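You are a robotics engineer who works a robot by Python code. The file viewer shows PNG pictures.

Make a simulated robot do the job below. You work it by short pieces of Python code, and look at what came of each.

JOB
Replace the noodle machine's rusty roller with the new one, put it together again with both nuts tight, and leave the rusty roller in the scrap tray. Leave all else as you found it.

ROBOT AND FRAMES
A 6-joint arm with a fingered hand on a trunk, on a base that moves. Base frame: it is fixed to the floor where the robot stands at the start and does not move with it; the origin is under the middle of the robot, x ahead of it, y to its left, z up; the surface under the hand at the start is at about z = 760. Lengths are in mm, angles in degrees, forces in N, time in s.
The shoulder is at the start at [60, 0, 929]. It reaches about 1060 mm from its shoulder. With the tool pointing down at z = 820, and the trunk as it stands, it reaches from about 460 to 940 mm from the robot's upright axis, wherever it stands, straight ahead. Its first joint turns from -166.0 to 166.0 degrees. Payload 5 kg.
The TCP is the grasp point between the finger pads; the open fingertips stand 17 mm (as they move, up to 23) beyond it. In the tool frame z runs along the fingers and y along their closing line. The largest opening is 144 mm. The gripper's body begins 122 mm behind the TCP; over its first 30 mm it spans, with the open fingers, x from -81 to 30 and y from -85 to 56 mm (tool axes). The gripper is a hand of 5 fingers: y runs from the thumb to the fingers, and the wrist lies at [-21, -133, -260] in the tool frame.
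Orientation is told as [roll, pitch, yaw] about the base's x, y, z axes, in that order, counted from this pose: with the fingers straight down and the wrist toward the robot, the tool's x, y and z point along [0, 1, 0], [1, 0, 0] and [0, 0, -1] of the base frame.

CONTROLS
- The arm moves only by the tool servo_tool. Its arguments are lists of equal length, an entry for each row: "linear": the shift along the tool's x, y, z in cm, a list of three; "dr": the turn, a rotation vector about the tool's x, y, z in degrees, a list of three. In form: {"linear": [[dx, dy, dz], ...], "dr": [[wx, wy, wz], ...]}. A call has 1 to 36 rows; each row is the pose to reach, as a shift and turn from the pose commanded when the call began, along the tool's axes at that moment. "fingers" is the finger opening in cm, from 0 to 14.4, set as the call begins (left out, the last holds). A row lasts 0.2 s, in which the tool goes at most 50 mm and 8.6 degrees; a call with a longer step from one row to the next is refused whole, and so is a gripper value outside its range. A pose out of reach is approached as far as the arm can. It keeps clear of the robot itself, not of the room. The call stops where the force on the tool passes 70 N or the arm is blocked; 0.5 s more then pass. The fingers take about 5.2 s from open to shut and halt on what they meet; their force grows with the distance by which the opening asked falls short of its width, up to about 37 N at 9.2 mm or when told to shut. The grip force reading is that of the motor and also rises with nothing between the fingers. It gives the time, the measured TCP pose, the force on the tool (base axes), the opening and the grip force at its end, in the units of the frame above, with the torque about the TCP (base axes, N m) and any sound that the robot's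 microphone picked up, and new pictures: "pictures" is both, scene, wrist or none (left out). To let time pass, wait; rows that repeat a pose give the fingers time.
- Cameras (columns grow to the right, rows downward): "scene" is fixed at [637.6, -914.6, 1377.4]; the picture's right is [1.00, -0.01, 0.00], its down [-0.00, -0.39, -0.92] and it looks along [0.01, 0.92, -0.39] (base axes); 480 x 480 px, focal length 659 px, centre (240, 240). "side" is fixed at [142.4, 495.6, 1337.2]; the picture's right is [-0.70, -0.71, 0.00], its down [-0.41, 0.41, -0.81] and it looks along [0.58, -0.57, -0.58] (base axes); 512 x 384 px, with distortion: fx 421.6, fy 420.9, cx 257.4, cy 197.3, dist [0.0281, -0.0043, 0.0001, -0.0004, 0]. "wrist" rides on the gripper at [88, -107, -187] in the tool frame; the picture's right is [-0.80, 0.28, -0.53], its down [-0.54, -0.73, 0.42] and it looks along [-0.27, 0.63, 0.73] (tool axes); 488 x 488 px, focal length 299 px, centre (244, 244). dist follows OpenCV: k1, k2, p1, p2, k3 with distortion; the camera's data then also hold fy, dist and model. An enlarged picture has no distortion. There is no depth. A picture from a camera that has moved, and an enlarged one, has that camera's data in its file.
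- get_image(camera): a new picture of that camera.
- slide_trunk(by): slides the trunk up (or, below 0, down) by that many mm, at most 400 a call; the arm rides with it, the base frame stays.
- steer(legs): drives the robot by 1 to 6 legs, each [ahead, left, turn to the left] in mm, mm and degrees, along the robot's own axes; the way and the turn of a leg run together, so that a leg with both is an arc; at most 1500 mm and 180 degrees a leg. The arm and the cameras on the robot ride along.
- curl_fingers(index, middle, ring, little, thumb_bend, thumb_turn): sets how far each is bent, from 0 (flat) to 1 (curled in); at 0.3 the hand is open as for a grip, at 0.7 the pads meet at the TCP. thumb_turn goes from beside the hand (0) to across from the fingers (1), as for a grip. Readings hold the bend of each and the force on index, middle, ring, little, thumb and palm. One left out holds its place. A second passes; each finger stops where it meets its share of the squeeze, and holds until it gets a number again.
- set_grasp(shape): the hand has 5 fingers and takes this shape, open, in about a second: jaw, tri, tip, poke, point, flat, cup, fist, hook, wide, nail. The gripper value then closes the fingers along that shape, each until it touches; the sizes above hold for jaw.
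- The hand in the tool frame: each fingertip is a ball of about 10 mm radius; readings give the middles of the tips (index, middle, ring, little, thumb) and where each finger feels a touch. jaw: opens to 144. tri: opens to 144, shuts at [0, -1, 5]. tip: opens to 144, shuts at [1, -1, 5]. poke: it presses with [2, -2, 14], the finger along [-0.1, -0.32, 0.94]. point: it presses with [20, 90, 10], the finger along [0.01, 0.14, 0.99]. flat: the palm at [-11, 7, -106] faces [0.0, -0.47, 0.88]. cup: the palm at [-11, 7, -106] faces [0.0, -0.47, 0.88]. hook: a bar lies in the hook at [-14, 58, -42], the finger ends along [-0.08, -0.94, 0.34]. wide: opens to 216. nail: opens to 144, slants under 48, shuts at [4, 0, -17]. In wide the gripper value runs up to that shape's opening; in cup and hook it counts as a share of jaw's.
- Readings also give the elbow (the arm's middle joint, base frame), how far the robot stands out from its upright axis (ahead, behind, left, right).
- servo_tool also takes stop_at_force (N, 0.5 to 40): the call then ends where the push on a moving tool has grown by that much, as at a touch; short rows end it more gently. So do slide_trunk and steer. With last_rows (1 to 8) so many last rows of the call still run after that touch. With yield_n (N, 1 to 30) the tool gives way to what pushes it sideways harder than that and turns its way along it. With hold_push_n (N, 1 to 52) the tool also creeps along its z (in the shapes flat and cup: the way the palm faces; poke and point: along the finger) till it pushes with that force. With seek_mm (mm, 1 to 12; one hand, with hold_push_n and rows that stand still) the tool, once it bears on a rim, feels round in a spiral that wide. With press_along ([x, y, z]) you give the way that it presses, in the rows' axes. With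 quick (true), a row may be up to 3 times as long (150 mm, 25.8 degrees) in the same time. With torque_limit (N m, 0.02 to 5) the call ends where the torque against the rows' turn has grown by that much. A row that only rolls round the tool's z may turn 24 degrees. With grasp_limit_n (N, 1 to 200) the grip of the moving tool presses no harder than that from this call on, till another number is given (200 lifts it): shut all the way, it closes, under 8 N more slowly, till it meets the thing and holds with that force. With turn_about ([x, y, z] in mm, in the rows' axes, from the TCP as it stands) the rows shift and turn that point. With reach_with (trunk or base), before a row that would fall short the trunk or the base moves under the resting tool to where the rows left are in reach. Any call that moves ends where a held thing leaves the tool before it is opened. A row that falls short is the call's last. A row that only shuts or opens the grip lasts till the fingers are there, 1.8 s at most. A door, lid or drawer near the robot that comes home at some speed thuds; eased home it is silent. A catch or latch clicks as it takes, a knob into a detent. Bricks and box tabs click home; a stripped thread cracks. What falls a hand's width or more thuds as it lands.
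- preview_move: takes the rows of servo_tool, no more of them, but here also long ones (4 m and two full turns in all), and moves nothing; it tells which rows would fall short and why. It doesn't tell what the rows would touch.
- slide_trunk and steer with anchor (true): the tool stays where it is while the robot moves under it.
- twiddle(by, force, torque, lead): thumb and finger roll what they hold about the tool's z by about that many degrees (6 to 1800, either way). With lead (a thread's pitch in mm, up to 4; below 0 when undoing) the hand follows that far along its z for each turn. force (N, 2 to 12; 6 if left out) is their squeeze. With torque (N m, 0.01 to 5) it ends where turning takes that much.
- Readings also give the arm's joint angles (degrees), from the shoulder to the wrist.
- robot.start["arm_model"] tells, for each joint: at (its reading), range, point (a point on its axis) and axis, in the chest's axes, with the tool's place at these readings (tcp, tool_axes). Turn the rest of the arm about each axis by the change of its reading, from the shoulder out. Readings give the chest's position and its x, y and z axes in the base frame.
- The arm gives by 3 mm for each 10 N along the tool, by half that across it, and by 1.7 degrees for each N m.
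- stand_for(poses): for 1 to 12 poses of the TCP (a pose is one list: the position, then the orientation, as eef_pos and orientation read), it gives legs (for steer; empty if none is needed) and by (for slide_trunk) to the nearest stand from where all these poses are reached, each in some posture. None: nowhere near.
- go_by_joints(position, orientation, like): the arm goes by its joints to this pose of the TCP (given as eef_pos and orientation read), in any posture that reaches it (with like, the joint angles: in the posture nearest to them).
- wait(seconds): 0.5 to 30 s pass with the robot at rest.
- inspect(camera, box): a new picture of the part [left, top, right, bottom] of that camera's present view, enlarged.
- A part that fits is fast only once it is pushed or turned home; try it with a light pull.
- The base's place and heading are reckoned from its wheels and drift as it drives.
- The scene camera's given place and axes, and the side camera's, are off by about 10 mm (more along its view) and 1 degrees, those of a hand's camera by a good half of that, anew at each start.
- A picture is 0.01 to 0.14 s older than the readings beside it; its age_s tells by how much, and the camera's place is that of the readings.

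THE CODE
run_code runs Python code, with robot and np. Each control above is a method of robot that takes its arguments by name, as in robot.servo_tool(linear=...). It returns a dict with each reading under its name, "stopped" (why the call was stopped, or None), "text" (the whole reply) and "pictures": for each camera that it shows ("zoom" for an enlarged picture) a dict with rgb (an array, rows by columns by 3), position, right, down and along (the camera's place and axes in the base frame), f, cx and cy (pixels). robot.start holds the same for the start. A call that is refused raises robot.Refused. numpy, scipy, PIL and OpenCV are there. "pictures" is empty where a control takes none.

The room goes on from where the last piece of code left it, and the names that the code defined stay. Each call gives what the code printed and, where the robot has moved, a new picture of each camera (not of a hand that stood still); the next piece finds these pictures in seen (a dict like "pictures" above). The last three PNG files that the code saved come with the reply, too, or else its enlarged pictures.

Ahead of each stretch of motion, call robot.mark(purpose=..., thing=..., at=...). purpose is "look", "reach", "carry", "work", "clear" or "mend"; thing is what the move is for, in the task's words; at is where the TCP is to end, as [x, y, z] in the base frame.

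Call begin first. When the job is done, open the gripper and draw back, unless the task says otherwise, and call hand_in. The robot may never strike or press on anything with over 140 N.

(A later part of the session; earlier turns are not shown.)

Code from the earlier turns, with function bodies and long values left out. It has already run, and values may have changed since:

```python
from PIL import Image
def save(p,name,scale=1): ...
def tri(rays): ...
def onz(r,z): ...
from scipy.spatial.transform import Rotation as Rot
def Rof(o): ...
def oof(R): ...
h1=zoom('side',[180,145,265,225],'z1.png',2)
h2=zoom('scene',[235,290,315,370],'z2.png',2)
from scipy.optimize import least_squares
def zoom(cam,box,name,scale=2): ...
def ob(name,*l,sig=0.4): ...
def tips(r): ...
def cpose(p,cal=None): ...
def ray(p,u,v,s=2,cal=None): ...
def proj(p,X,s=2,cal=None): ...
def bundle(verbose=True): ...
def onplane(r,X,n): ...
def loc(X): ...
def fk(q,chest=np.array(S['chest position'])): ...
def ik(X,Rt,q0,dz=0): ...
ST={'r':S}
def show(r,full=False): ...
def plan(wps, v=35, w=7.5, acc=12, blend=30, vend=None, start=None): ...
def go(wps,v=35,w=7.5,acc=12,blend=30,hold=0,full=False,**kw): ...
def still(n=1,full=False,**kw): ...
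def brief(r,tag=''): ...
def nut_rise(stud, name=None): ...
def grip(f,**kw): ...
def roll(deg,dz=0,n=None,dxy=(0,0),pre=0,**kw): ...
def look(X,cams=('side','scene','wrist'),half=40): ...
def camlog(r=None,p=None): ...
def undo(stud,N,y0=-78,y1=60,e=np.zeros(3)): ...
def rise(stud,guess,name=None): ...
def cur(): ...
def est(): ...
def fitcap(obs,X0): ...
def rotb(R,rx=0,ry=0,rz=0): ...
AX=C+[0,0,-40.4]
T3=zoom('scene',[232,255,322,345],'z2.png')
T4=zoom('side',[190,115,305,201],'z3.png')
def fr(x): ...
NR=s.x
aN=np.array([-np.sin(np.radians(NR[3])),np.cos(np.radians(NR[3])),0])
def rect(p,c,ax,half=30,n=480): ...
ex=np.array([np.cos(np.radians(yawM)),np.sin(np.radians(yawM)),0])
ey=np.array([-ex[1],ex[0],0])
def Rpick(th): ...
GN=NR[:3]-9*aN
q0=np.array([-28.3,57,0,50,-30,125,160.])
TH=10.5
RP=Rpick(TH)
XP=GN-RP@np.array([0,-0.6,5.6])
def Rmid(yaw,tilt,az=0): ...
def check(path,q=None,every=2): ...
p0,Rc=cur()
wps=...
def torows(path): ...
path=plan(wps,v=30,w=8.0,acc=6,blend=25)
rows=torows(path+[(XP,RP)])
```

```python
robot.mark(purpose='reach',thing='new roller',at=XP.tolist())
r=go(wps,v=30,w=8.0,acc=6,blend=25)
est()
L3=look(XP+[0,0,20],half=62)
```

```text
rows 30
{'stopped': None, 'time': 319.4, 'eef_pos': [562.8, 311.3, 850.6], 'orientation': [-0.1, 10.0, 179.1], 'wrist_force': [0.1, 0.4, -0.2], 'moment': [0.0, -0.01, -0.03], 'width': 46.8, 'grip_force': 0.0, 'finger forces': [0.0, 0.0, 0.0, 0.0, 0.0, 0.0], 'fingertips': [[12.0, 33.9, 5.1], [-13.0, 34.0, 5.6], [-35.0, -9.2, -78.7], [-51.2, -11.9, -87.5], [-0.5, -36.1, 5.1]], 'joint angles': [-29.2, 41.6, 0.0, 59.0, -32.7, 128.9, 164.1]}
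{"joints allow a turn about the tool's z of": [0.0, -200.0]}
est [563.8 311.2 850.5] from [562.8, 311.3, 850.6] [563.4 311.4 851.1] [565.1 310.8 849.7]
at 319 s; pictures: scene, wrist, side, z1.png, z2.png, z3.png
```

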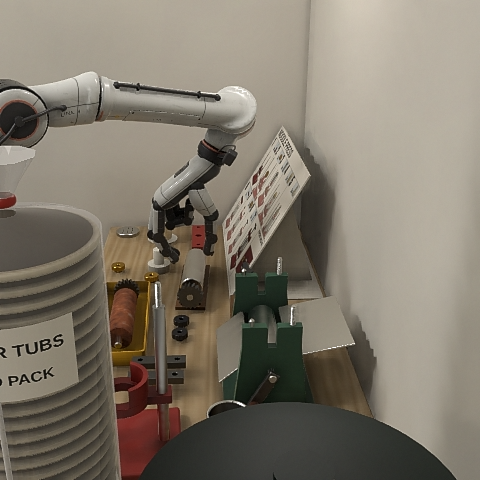

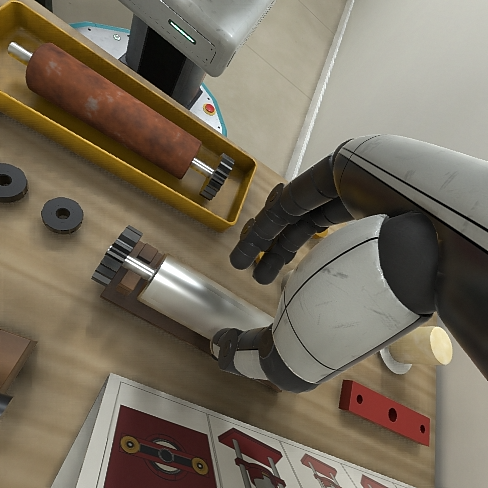

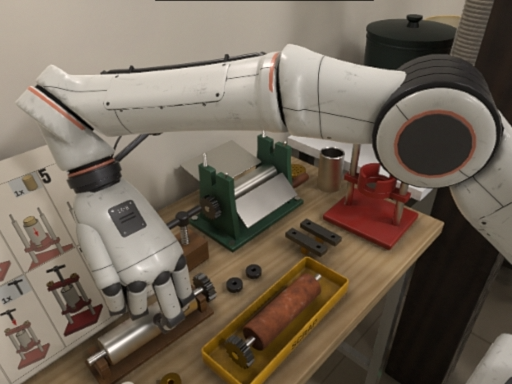

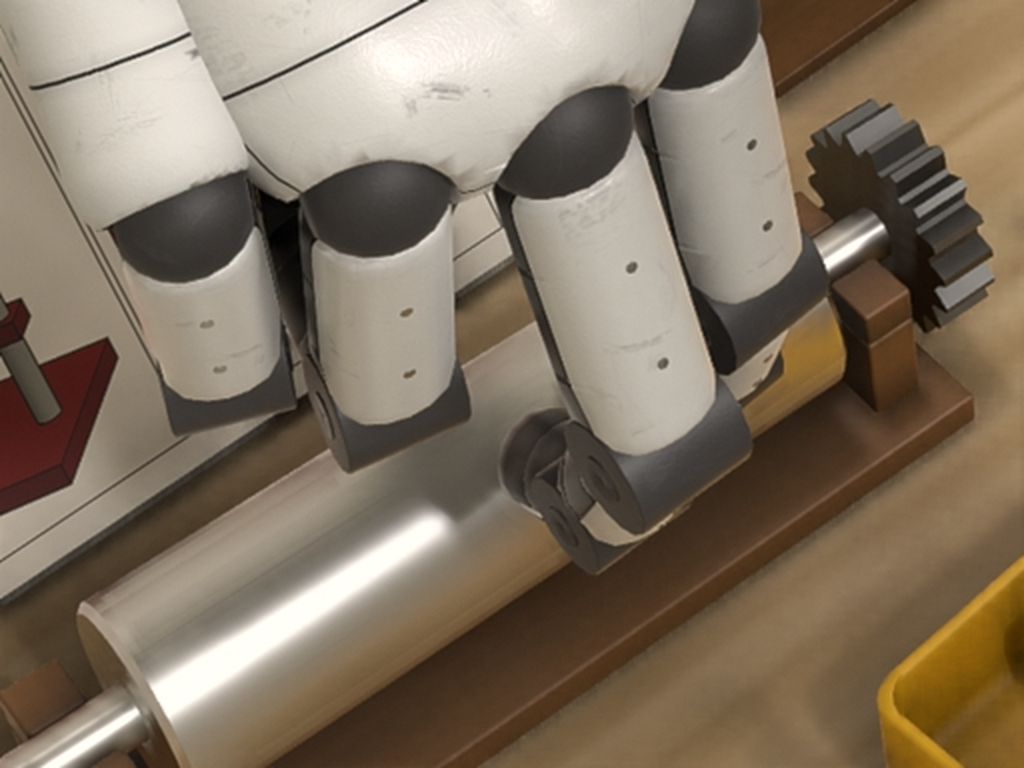

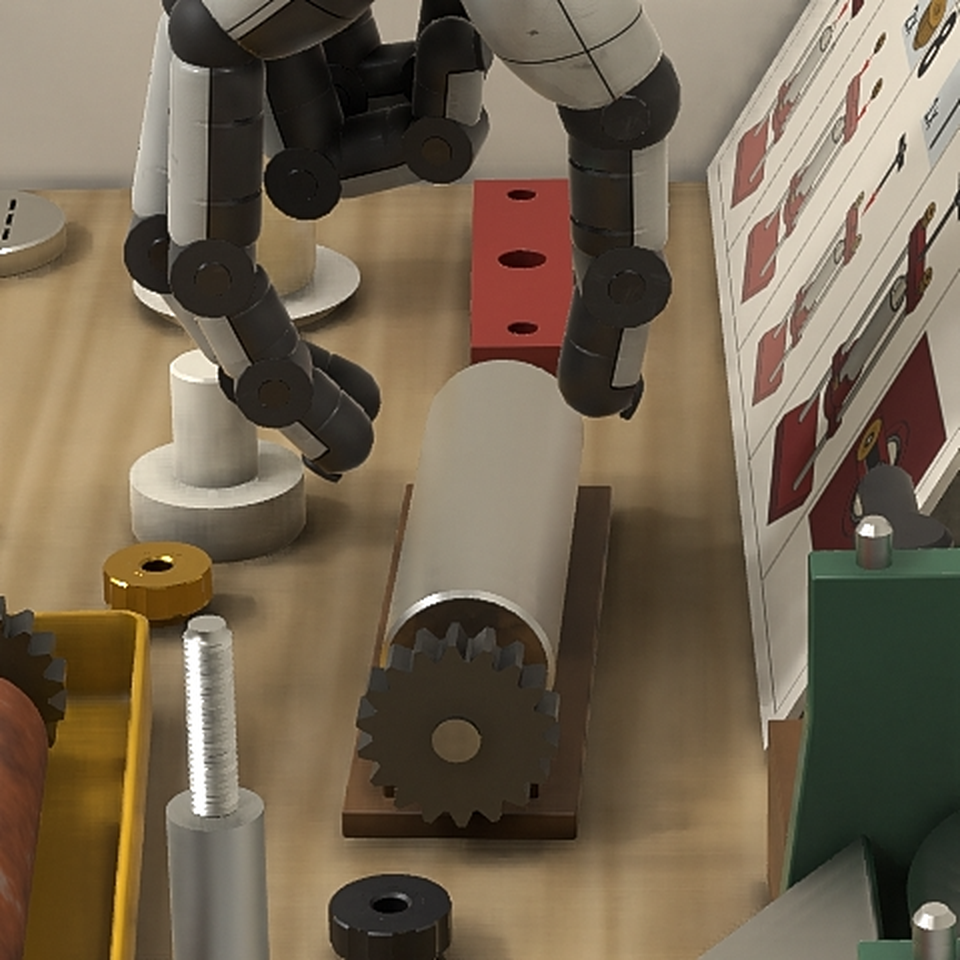

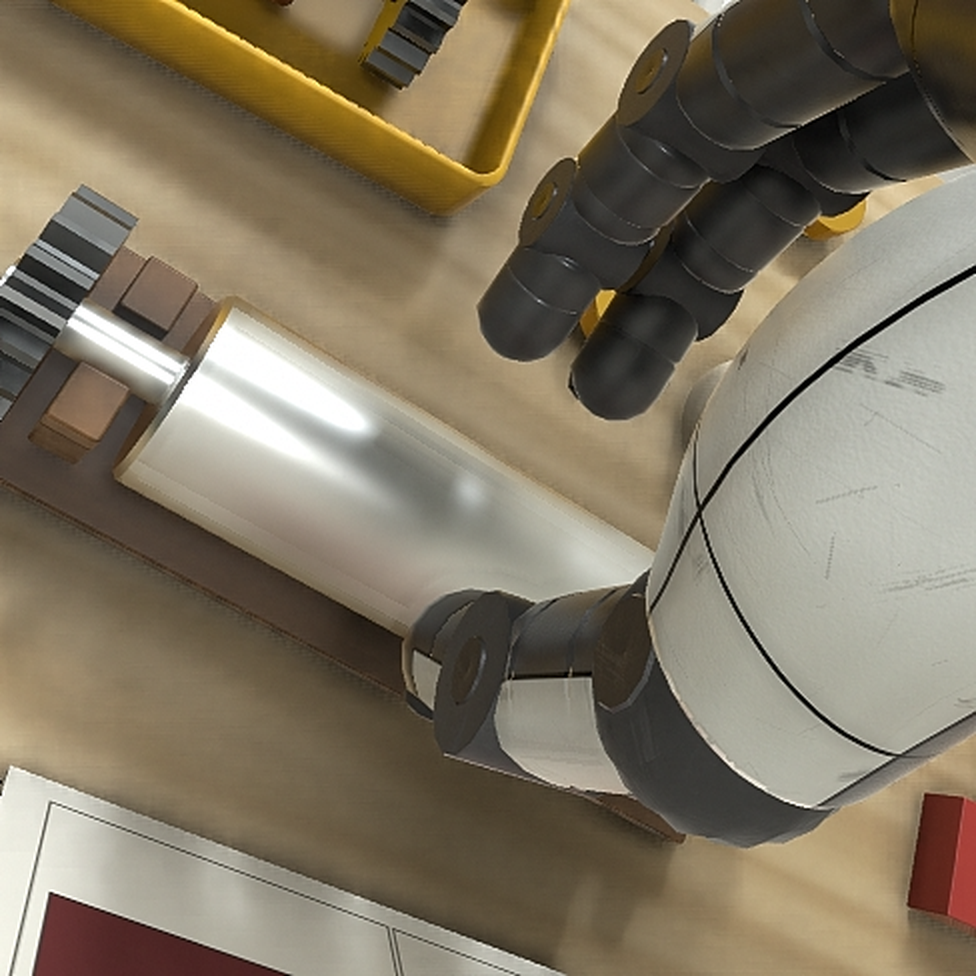

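```python
p0,Rc=cur()
tt=[p0+Rc@np.array(t) for t in ST['r']['fingertips']]
print(proj(L3['scene'],tt[0]),proj(L3['scene'],tt[4]))
r=go([(XP+[0,0,0.5],RP)],v=8,acc=3,fingers=6.2)
est()
r=show(grip(0,grasp_limit_n=34))
est()
W3=zoom('wrist',[0,130,330,460],'z3.png')
L3=look(XP+[0,0,0],half=50,cams=('scene',))
```

```text
[349.5 439.1] [612.8 379.5]
rows 9
{'stopped': None, 'time': 321.6, 'eef_pos': [563.1, 314.6, 802.9], 'orientation': [0.3, 10.8, 179.7], 'wrist_force': [-0.1, -1.0, -0.4], 'moment': [-0.02, 0.0, 0.02], 'width': 59.9, 'grip_force': 0.0, 'finger forces': [0.0, 0.0, 0.1, 0.0, 0.0, 0.0], 'fingertips': [[12.0, 41.1, 6.3], [-13.3, 40.9, 5.8], [-35.0, -9.2, -78.7], [-51.2, -11.9, -87.5], [-0.1, -42.9, 5.2]], 'joint angles': [-29.8, 42.6, 0.0, 63.6, -27.7, 119.2, 168.8]}
{"joints allow a turn about the tool's z of": [0.0, -210.0]}
est [564.  314.6 804. ] from [563.1, 314.6, 802.9] [563.2 314.8 805.4] [565.7 314.5 803.8]
{'stopped': None, 'time': 323.5, 'eef_pos': [563.3, 314.5, 803.2], 'orientation': [0.3, 10.8, 179.6], 'wrist_force': [1.5, -0.9, 0.1], 'moment': [-0.02, 0.0, -0.03], 'width': 34.4, 'grip_force': 33.3, 'finger forces': [15.7, 14.4, 0.0, 0.0, 30.8, 0.0], 'fingertips': [[12.5, 25.8, 6.5], [-11.2, 26.3, 4.6], [-35.2, -10.1, -86.9], [-51.1, -9.8, -95.2], [0.5, -32.0, 3.7]], 'joint angles': [-29.8, 42.6, 0.0, 63.6, -27.7, 119.3, 168.8]}
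{'mean force': [0.18, 0.26, 0.08], 'touch': [[11.5, 19.5, 5.7], [-12.6, 19.6, 5.9], None, None, [-0.2, -26.4, 6.0]], "joints allow a turn about the tool's z of": [0.0, -210.0]}
est [564.  314.6 804.2] from [563.3, 314.5, 803.2] [562.8 314.8 805.5] [565.9 314.4 804. ]
at 323 s; pictures: scene, wrist, side, z3.png, z1.png
```

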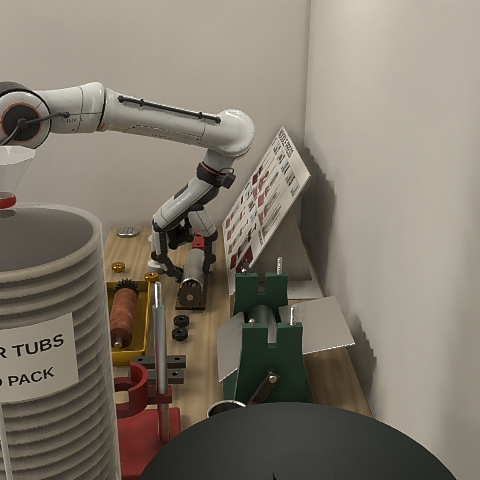

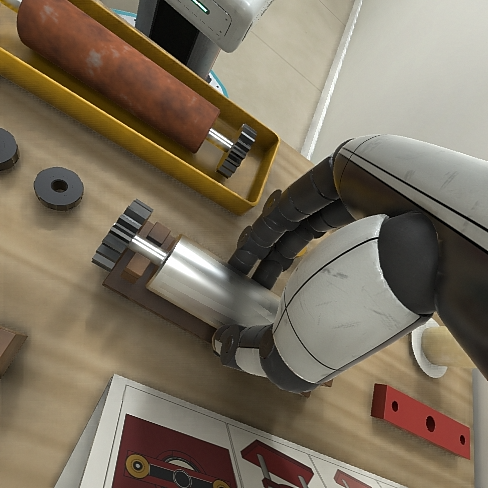

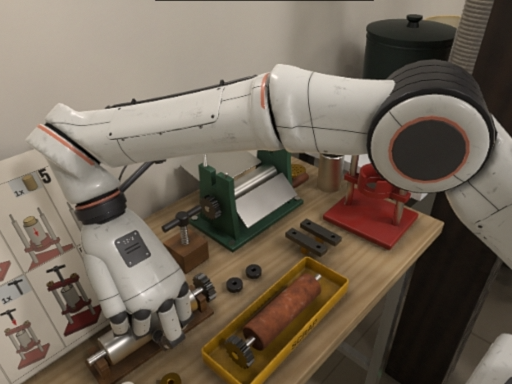

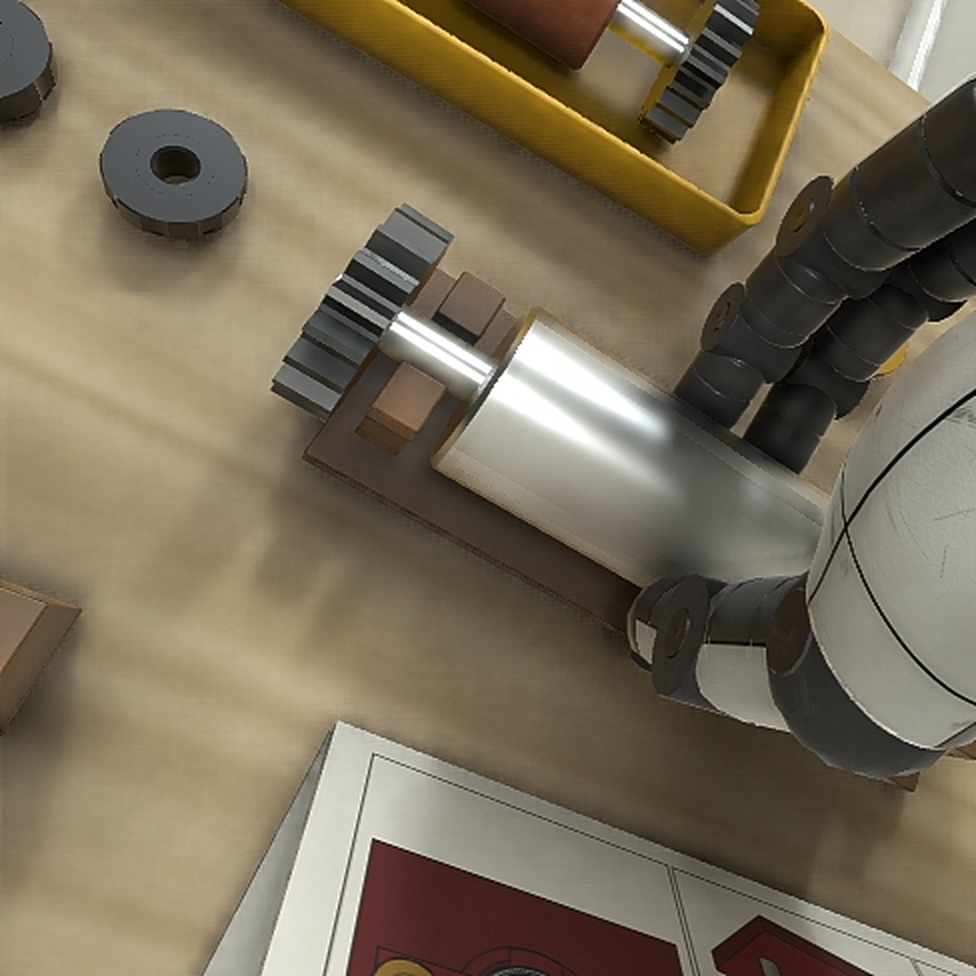

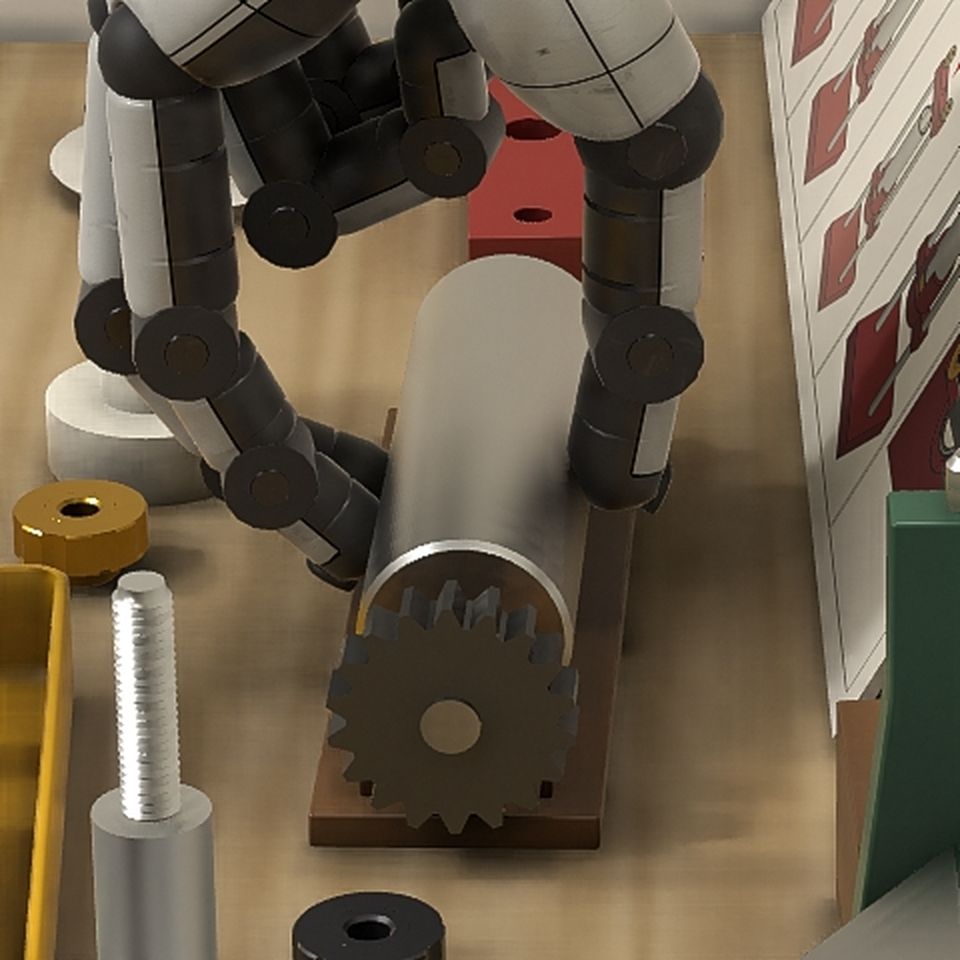

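```python
p0,Rc=cur()
RM=Rof([0,0,2.7])
HOV=AX+8.5*ey+[2.5,0,0]; HOV[2]=950
wps=[(p0+[0,0,20],Rc,7),(p0+[-6,0,62],Rc,18),([522,275,892],Rmid(-135,16)),([510,220,905],Rmid(-90,10)),([530,150,930],Rmid(-45,3)),([595,45,966],Rmid(-4,0)),([660,2,970],RM),(HOV+[0,0,16],RM,14),(HOV,RM,8)]
path=plan(wps,v=26,w=8.2,acc=5,blend=25); print(len(path))
qP=check(path,every=3)
def boxd(X,lo,hi): return np.linalg.norm(np.maximum(0,np.maximum(np.array(lo)-X,X-np.array(hi))))
mins={}
for i,(p,R) in enumerate(path[:-6]):
    for t in np.linspace(-110,106,20):
        X=p+R@np.array([t,-3,6])
        d={'T':boxd(X,[640,115,760],[705,235,873]),'mach':boxd(X,[650,-105,760],[750,110,922]),'tray':boxd(X,[380,20,760],[500,295,820]),'post':boxd(X,[430,-200,760],[562,-168,1023]),
           'sign':np.hypot(max(0,260-X[1]),((636+0.587*(X[2]-765))-X[0])/np.hypot(1,.587))}
        for k,v in d.items(): mins[k]=min(mins.get(k,(1e9,0)),(round(v-26),i))
print(mins)
print(robot.preview_move(**torows(path[:36]))['text'])
```

```text
39
0 [564.  314.6 806.9] [  0.3  10.8 179.6] [-29.9  43.    0.   62.7 -28.2 120.1 168.5] 0.0
3 [563.3 314.6 827.5] [  0.3  10.8 179.6] [-29.9  42.2   0.   61.1 -30.2 123.7 166.9] 0.0
6 [555.2 311.  865.6] [   0.9   11.1 -177.8] [-30.6  39.7   0.   59.9 -35.6 130.4 161.9] 0.0
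9 [537.  291.5 881.3] [   6.8   12.2 -153.3] [-35.5  34.    0.   67.1 -49.8 131.7 143.5] 0.0
12 [521.3 268.6 893.1] [  11.7   10.  -129. ] [-39.9  26.1   0.   78.6 -58.5 125.1 130.4] 0.0
15 [514.3 239.9 900.3] [  11.5    3.9 -105.8] [-41.8  19.5   0.   88.6 -65.3 118.2 114.8] 0.0
18 [513.7 208.2 909.3] [  8.8  -0.8 -82.6] [-41.9  10.9   0.   99.7 -68.6 105.9 101.2] 0.0
21 [523.9 171.5 922.3] [  4.7  -2.1 -58.9] [-37.6   1.3   0.  109.2 -67.3  88.9  85. ] 0.0
24 [542.1 130.5 936.7] [  1.6  -1.9 -37.4] [-28.8  -6.3   0.  114.8 -60.2  70.   65.1] 0.0
27 [579.6  69.9 957.5] [  0.4  -0.6 -13.7] [-11.8  -9.    0.  114.  -35.5  49.3  25.1] 0.0
30 [631.9  20.6 968.3] [ 0.   0.  -0.2] [  0.   -1.6   0.  104.7 -12.3  46.4 -11.9] 0.0
33 [675.5   1.5 968.5] [0.  0.  2.7] [  3.1   5.7   0.   96.5  -7.2  47.8 -21.1] 0.0
36 [701.8   0.1 959.6] [0.  0.  2.7] [  3.1  10.1   0.   92.3  -7.1  47.5 -21.1] 0.0
38 [701.9   0.1 950. ] [0.  0.  2.7] [  3.1  10.4   0.   93.4  -6.5  46.  -20.8] 0.0
max step 19.229489742709244
{'T': (23, 14), 'mach': (15, 31), 'tray': (24, 14), 'post': (76, 29), 'sign': (50, 0)}
every row is in reach
fingertips at the last pose, as now bent (base frame): [[723.0, 12.0, 957.0], [724.0, -12.0, 958.0], [689.0, -37.0, 1050.0], [690.0, -53.0, 1058.0], [664.0, -2.0, 959.0]]
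at 323 s; pictures: scene, wrist, side
```

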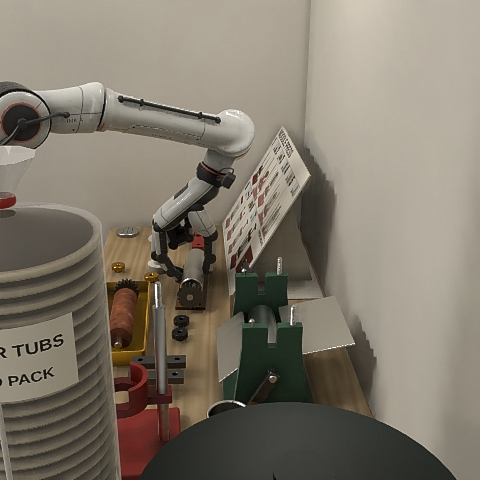

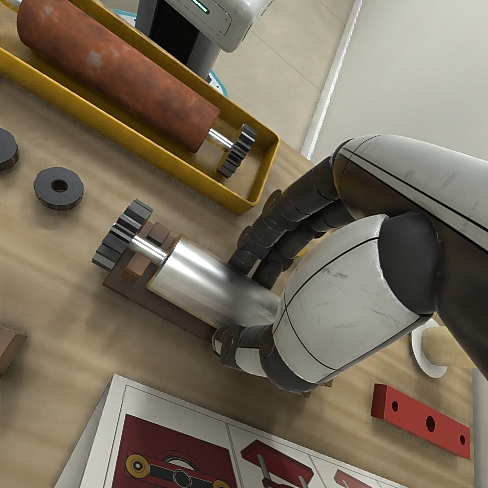

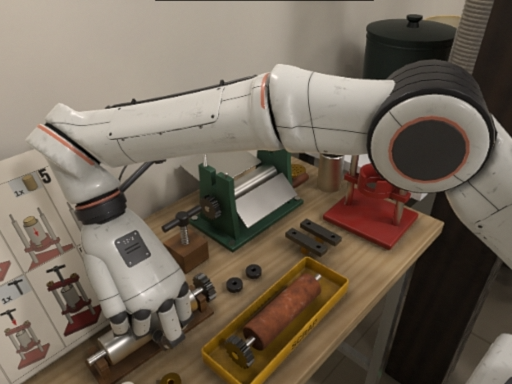

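```python
robot.mark(purpose='carry',thing='new roller into the noodle machine',at=[702,0,889])
r=go([(p0+[0,0,26],Rc,9)],acc=6)
if not r['stopped'] and r['width']>30 and -11<r['wrist_force'][2]<-5:
    w2=wps[1:-2]+[(HOV+[0,0,16],RM,16),(HOV+[0,0,4],RM,9)]
    r=go(w2,v=28,w=8.2,acc=6,blend=25)
    est()
    W4=zoom('wrist',[60,160,240,340],'z3.png')
    T5=zoom('scene',[222,240,322,340],'z2.png')
    T6=zoom('side',[180,100,310,198],'z1.png')
```

```text
rows 5
{'stopped': None, 'time': 324.9, 'eef_pos': [563.1, 313.9, 831.5], 'orientation': [0.2, 10.6, 179.6], 'wrist_force': [0.5, 0.1, -7.5], 'moment': [-0.03, 0.04, 0.02], 'width': 33.7, 'grip_force': 34.0, 'finger forces': [15.9, 14.6, 0.1, 0.0, 27.8, 0.0], 'fingertips': [[12.5, 25.1, 5.7], [-11.2, 26.3, 4.6], [-35.2, -5.4, -93.5], [-52.7, -6.8, -100.5], [0.5, -32.0, 3.7]], 'joint angles': [-29.8, 41.7, 0.0, 61.2, -30.5, 124.3, 166.5]}
{'touch': [[13.9, 19.7, 5.6], [-12.4, 19.3, 5.4], None, None, [0.2, -25.1, 6.1]], "joints allow a turn about the tool's z of": [0.0, -200.0]}
rows 34
{'stopped': None, 'time': 332.1, 'eef_pos': [699.8, -0.4, 950.7], 'orientation': [0.1, 0.0, 2.5], 'wrist_force': [0.6, -0.5, -7.7], 'moment': [0.04, -0.05, -0.02], 'width': 33.1, 'grip_force': 33.7, 'finger forces': [15.6, 13.7, 0.0, 0.0, 28.1, 0.0], 'fingertips': [[12.5, 25.1, 5.7], [-12.6, 24.8, 5.3], [-35.2, -5.4, -93.5], [-52.7, -6.8, -100.5], [1.0, -33.5, 4.1]], 'joint angles': [3.3, 9.8, 0.0, 93.8, -6.3, 45.8, -20.9]}
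{'touch': [[13.0, 18.4, 5.8], [-11.0, 17.6, 6.4], None, None, [0.0, -25.7, 6.2]], "joints allow a turn about the tool's z of": [120.0, -100.0]}
est [700.4  -1.2 951.2] from [699.8, -0.4, 950.7] [700.7  -1.9 952.5] [700.9  -1.2 950.5]
at 332 s; pictures: scene, wrist, side, z3.png, z2.png, z1.png
```

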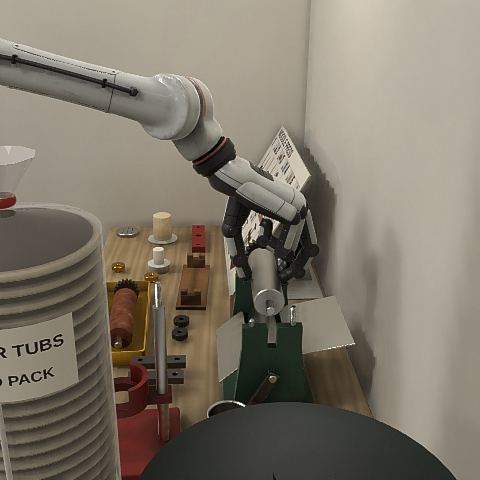

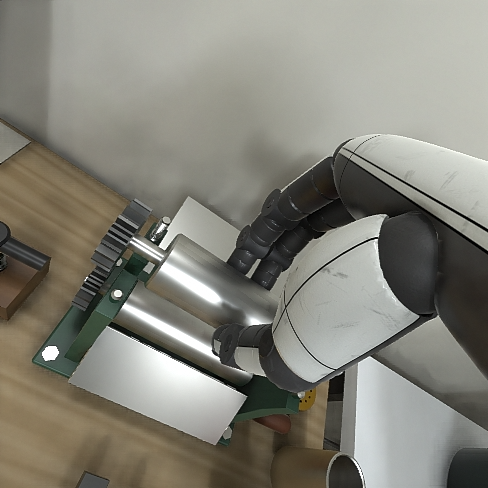

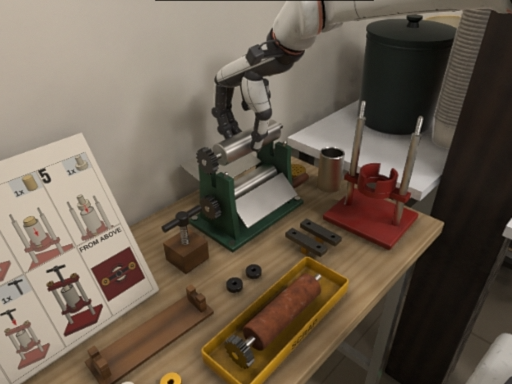

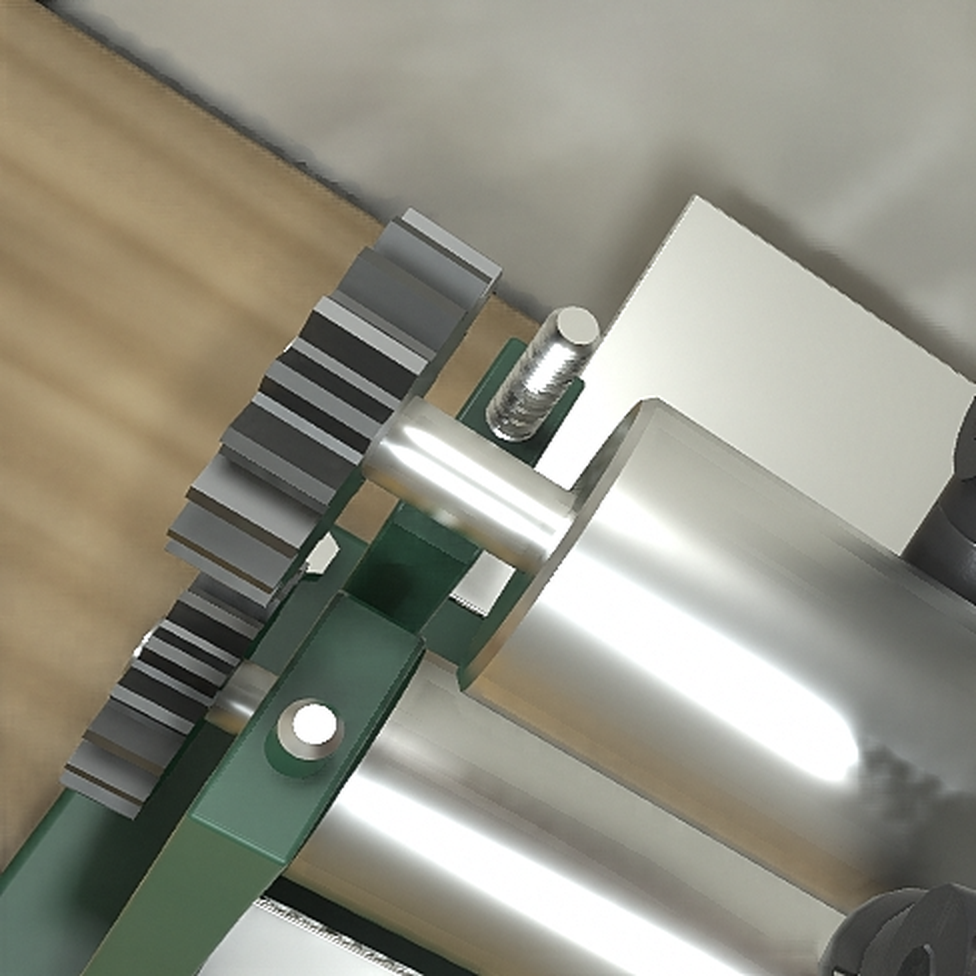

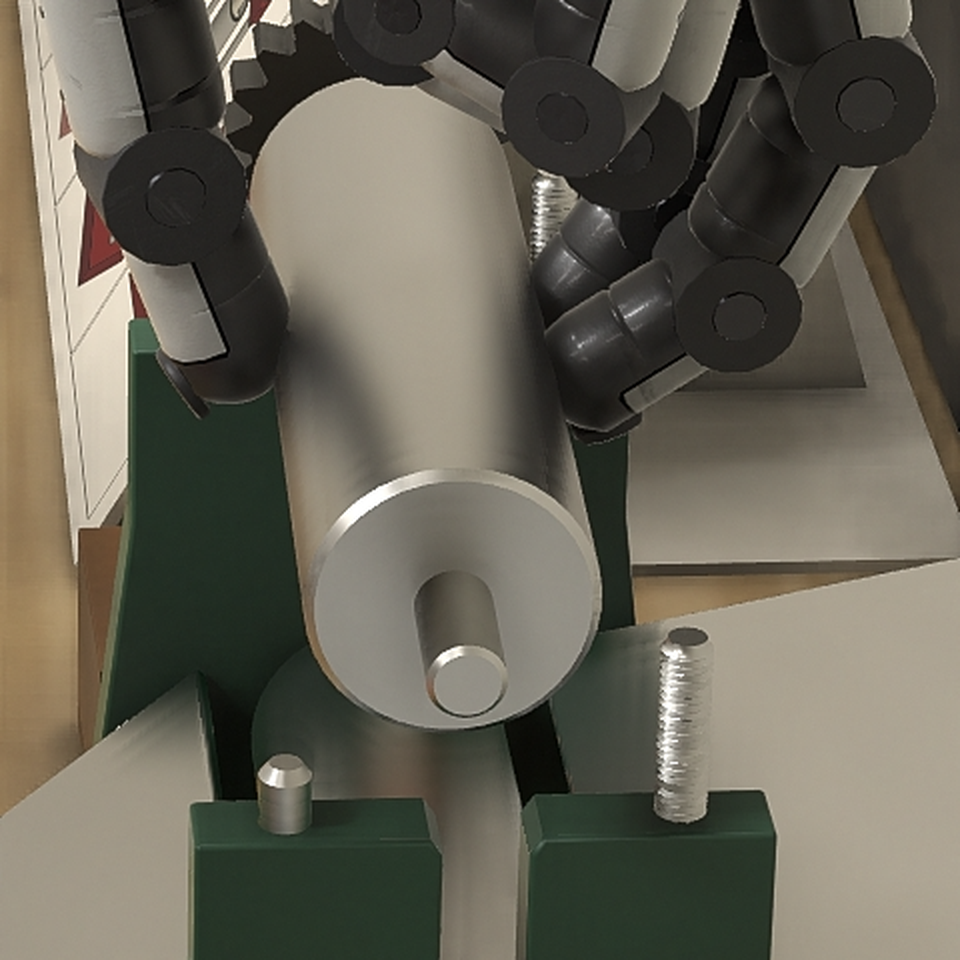

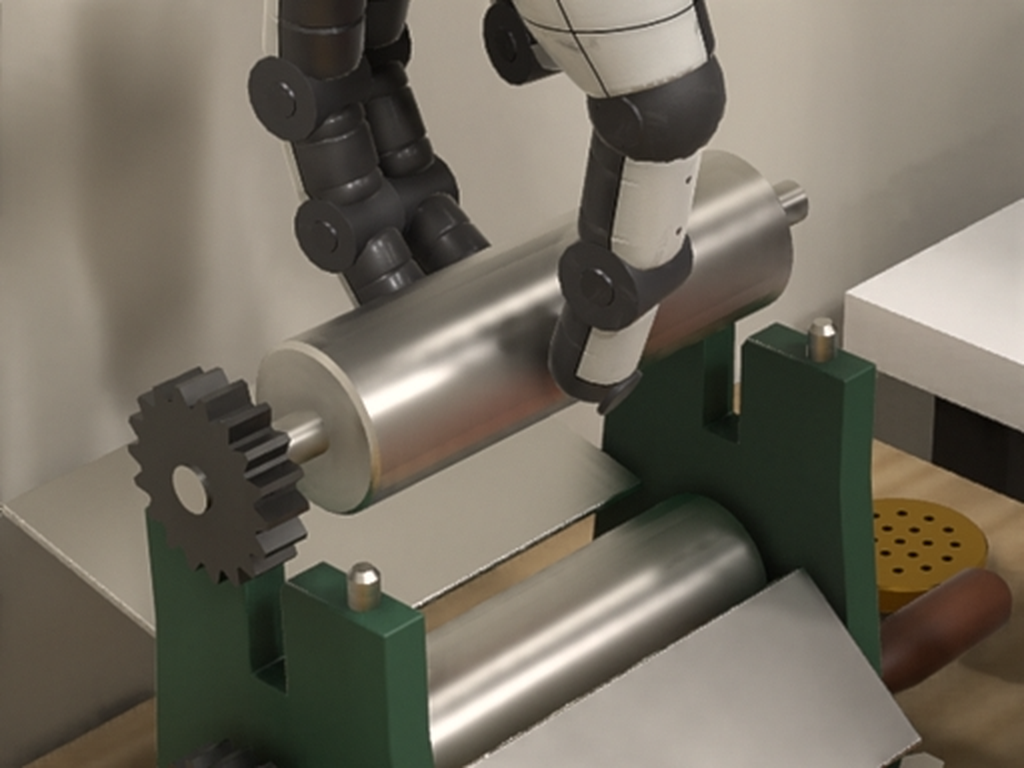

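```python
def axv(x): return np.array([-np.sin(np.radians(x[3]))*np.cos(np.radians(x[4])),np.cos(np.radians(x[3]))*np.cos(np.radians(x[4])),np.sin(np.radians(x[4]))])
def fitroll(ends,sil,x0):
    def f(x):
        c=x[:3];a=axv(x);r=[]
        for p,u,v,t,w in ends:
            o,d=ray(p,u,v); r+=list(w*np.cross(c+a*t-o,d))
        for p,u,v in sil:
            o,d=ray(p,u,v); n=np.cross(d,a); n/=np.linalg.norm(n); r.append(0.7*(abs((c-o)@n)-x[5]))
        return np.array(r)
    s=least_squares(f,x0,loss='soft_l1',f_scale=0.3); print(np.round(s.x,2).tolist(),s.fun); return s.x
old=fitroll([(h2,454,686,-99.8,1),(h1,346,428,113.9,1)],[(T3,180,420),(T3,216,670),(T3,459,365),(T3,538,705),(T4,260,484),(T4,680,266),(T4,410,627),(T4,740,442)],[*AX,2.9,0,22.3])
new=fitroll([(T5,468,684,-99.8,1),(T6,190,490,113.9,1),(T6,794,200,-99.8,0.4)],[(T5,277,400),(T5,303,590),(T5,506,150),(T5,578,460),(T6,300,333),(T6,575,209),(T6,380,502),(T6,560,408),(T6,760,304)],[*(AX+[0,0,60]),2.9,0,22.3])
print(AX)
ims=[rect(T6,new[:3]+111*axv(new),ex),rect(h1,old[:3]+111*axv(old),ex)]
Image.fromarray(np.hstack(ims)).save('z1.png')
```

```text
[699.76, -8.53, 883.04, 2.87, 0.02, 22.4] [ 0.  -0.  -0.1  0.   0.  -0.   0.   0.3  0.2 -0.1 -0.1 -0.  -0.3  0. ]
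[697.29, -10.77, 942.99, 1.83, -0.25, 22.37] [-0.2  0.1  0.1  0.   0.   0.   0.1  0.   0.   0.2  0.  -0.   0.2  0.1
 -0.1  0.2 -0.3 -0.8]
[699.8  -8.4 882.9]
at 332 s; pictures: z1.png
```

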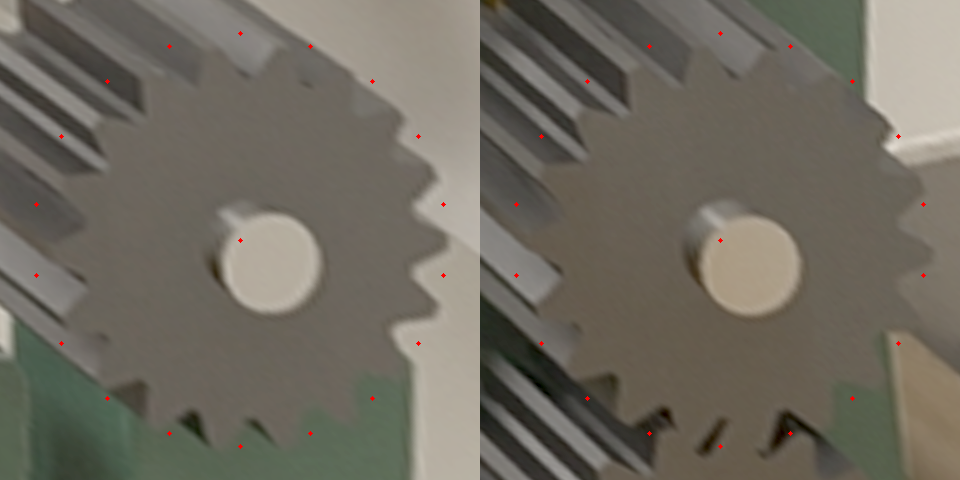

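```python
def rolltarget(x,z):
    p0,Rc=cur(); a=axv(x); b=axv(old)
    dR=Rot.from_rotvec(np.cross(a,b)).as_matrix()
    c=np.r_[old[:2],z]
    return c+dR@(p0-x[:3]),dR@Rc
X,R=rolltarget(new,936)
r=go([(X,R)],v=3,acc=2)
est()
W4=zoom('wrist',[80,190,220,330],'z3.png')
T5=zoom('scene',[222,243,322,343],'z2.png')
T6=zoom('side',[185,105,300,191],'z1.png')
```

```text
rows 4
{'stopped': None, 'time': 333.3, 'eef_pos': [703.6, 0.0, 943.9], 'orientation': [0.4, 0.0, 3.4], 'wrist_force': [0.8, 0.6, -7.9], 'moment': [-0.02, -0.04, 0.0], 'width': 33.1, 'grip_force': 34.0, 'finger forces': [15.6, 13.7, 0.0, 0.0, 28.1, 0.0], 'fingertips': [[12.5, 25.1, 5.7], [-12.6, 24.8, 5.3], [-35.2, -5.4, -93.5], [-52.7, -6.8, -100.5], [1.0, -33.5, 4.1]], 'joint angles': [3.6, 10.5, 0.0, 94.0, -4.4, 45.1, -22.6]}
{'touch': [[12.7, 17.7, 6.2], [-12.3, 18.3, 6.0], None, None, [-0.2, -24.8, 6.7]], "joints allow a turn about the tool's z of": [120.0, -100.0]}
est [703.1  -0.5 944.3] from [703.6, 0.0, 943.9] [702.7  -0.7 944.9] [703.2  -0.7 944. ]
at 333 s; pictures: scene, wrist, side, z3.png, z2.png, z1.png
```

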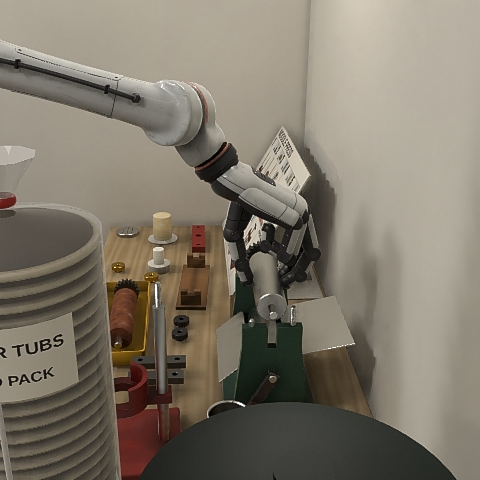

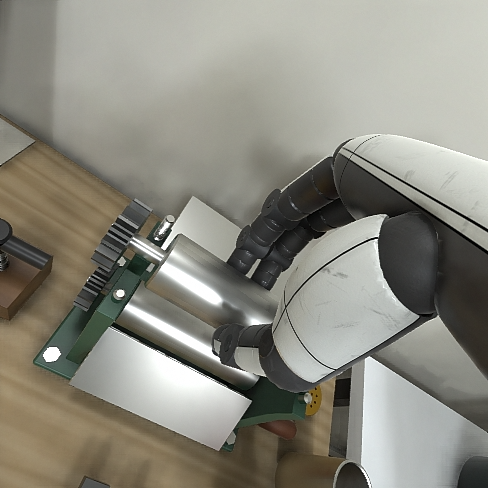

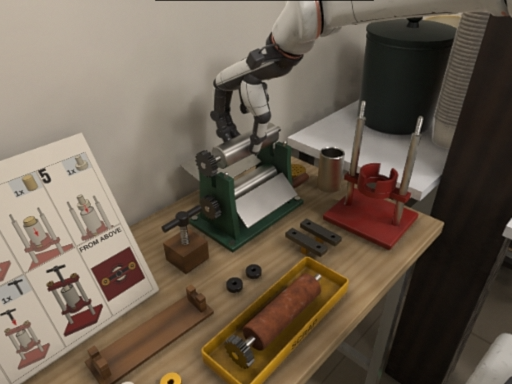

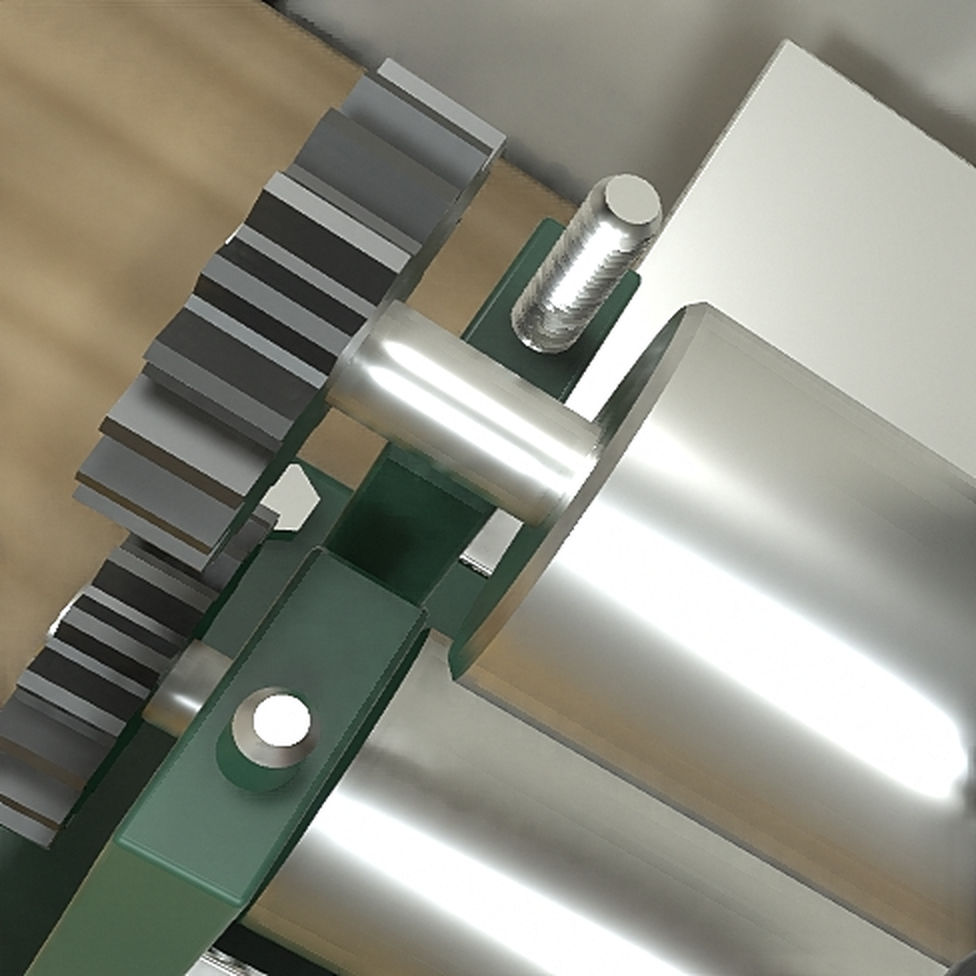

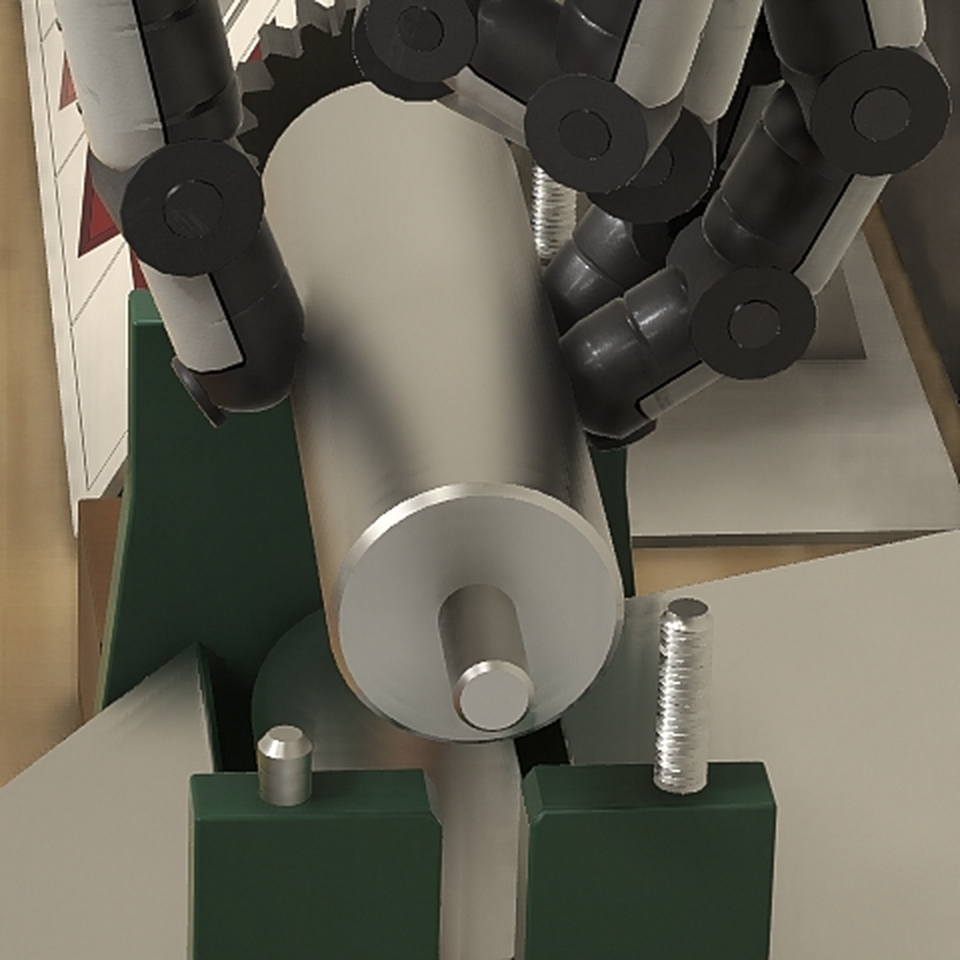

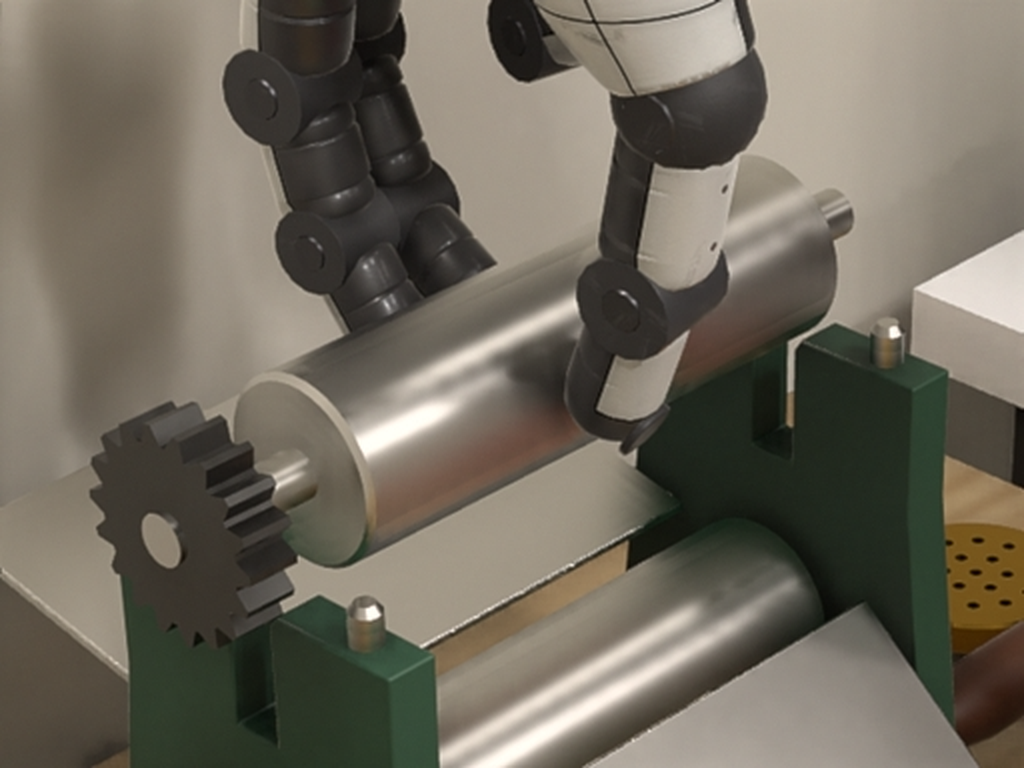

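```python
new=fitroll([(T5,494,698,-99.8,1),(T6,161,540,113.9,1),(T6,838,211,-99.8,0.4)],[(T5,294,420),(T5,327,610),(T5,517,160),(T5,598,480),(T6,290,362),(T6,596,226),(T6,380,550),(T6,585,444),(T6,800,336)],new)
X,R=rolltarget(new,920)
r=go([(X+[0,0,13.5],R,1.5),(X,R)],v=3.5,acc=2,stop_at_force=5)
est()
W4=zoom('wrist',[80,190,220,330],'z3.png')
T5=zoom('scene',[222,255,322,355],'z2.png')
T6=zoom('side',[185,115,300,201],'z1.png')
```

```text
[699.98, -9.29, 935.56, 2.55, 0.27, 22.35] [ 0.1 -0.  -0.  -0.1 -0.1 -0.  -0.  -0.  -0.   0.3 -0.1  0.1  0.2 -0.1
 -0.9  0.  -0.2  0.1]
rows 7
{'stopped': None, 'time': 335.2, 'eef_pos': [703.4, 1.8, 929.9], 'orientation': [0.1, 0.0, 3.8], 'wrist_force': [0.7, 0.9, -7.8], 'moment': [-0.01, -0.03, 0.0], 'width': 33.1, 'grip_force': 34.3, 'finger forces': [15.5, 13.9, 0.0, 0.0, 28.0, 0.1], 'fingertips': [[12.5, 25.1, 5.7], [-12.6, 24.8, 5.3], [-35.2, -5.4, -93.5], [-52.7, -6.8, -100.5], [1.0, -33.5, 4.1]], 'joint angles': [3.3, 11.0, 0.0, 95.4, -3.8, 42.9, -22.6]}
{'touch': [[13.0, 18.2, 6.1], [-12.1, 17.4, 6.5], None, None, [-0.2, -26.0, 5.9]], "joints allow a turn about the tool's z of": [120.0, -100.0]}
est [703.5   1.4 930.3] from [703.4, 1.8, 929.9] [703.    1.3 930.2] [704.2   1.2 930.7]
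at 335 s; pictures: scene, wrist, side, z3.png, z2.png, z1.png
```

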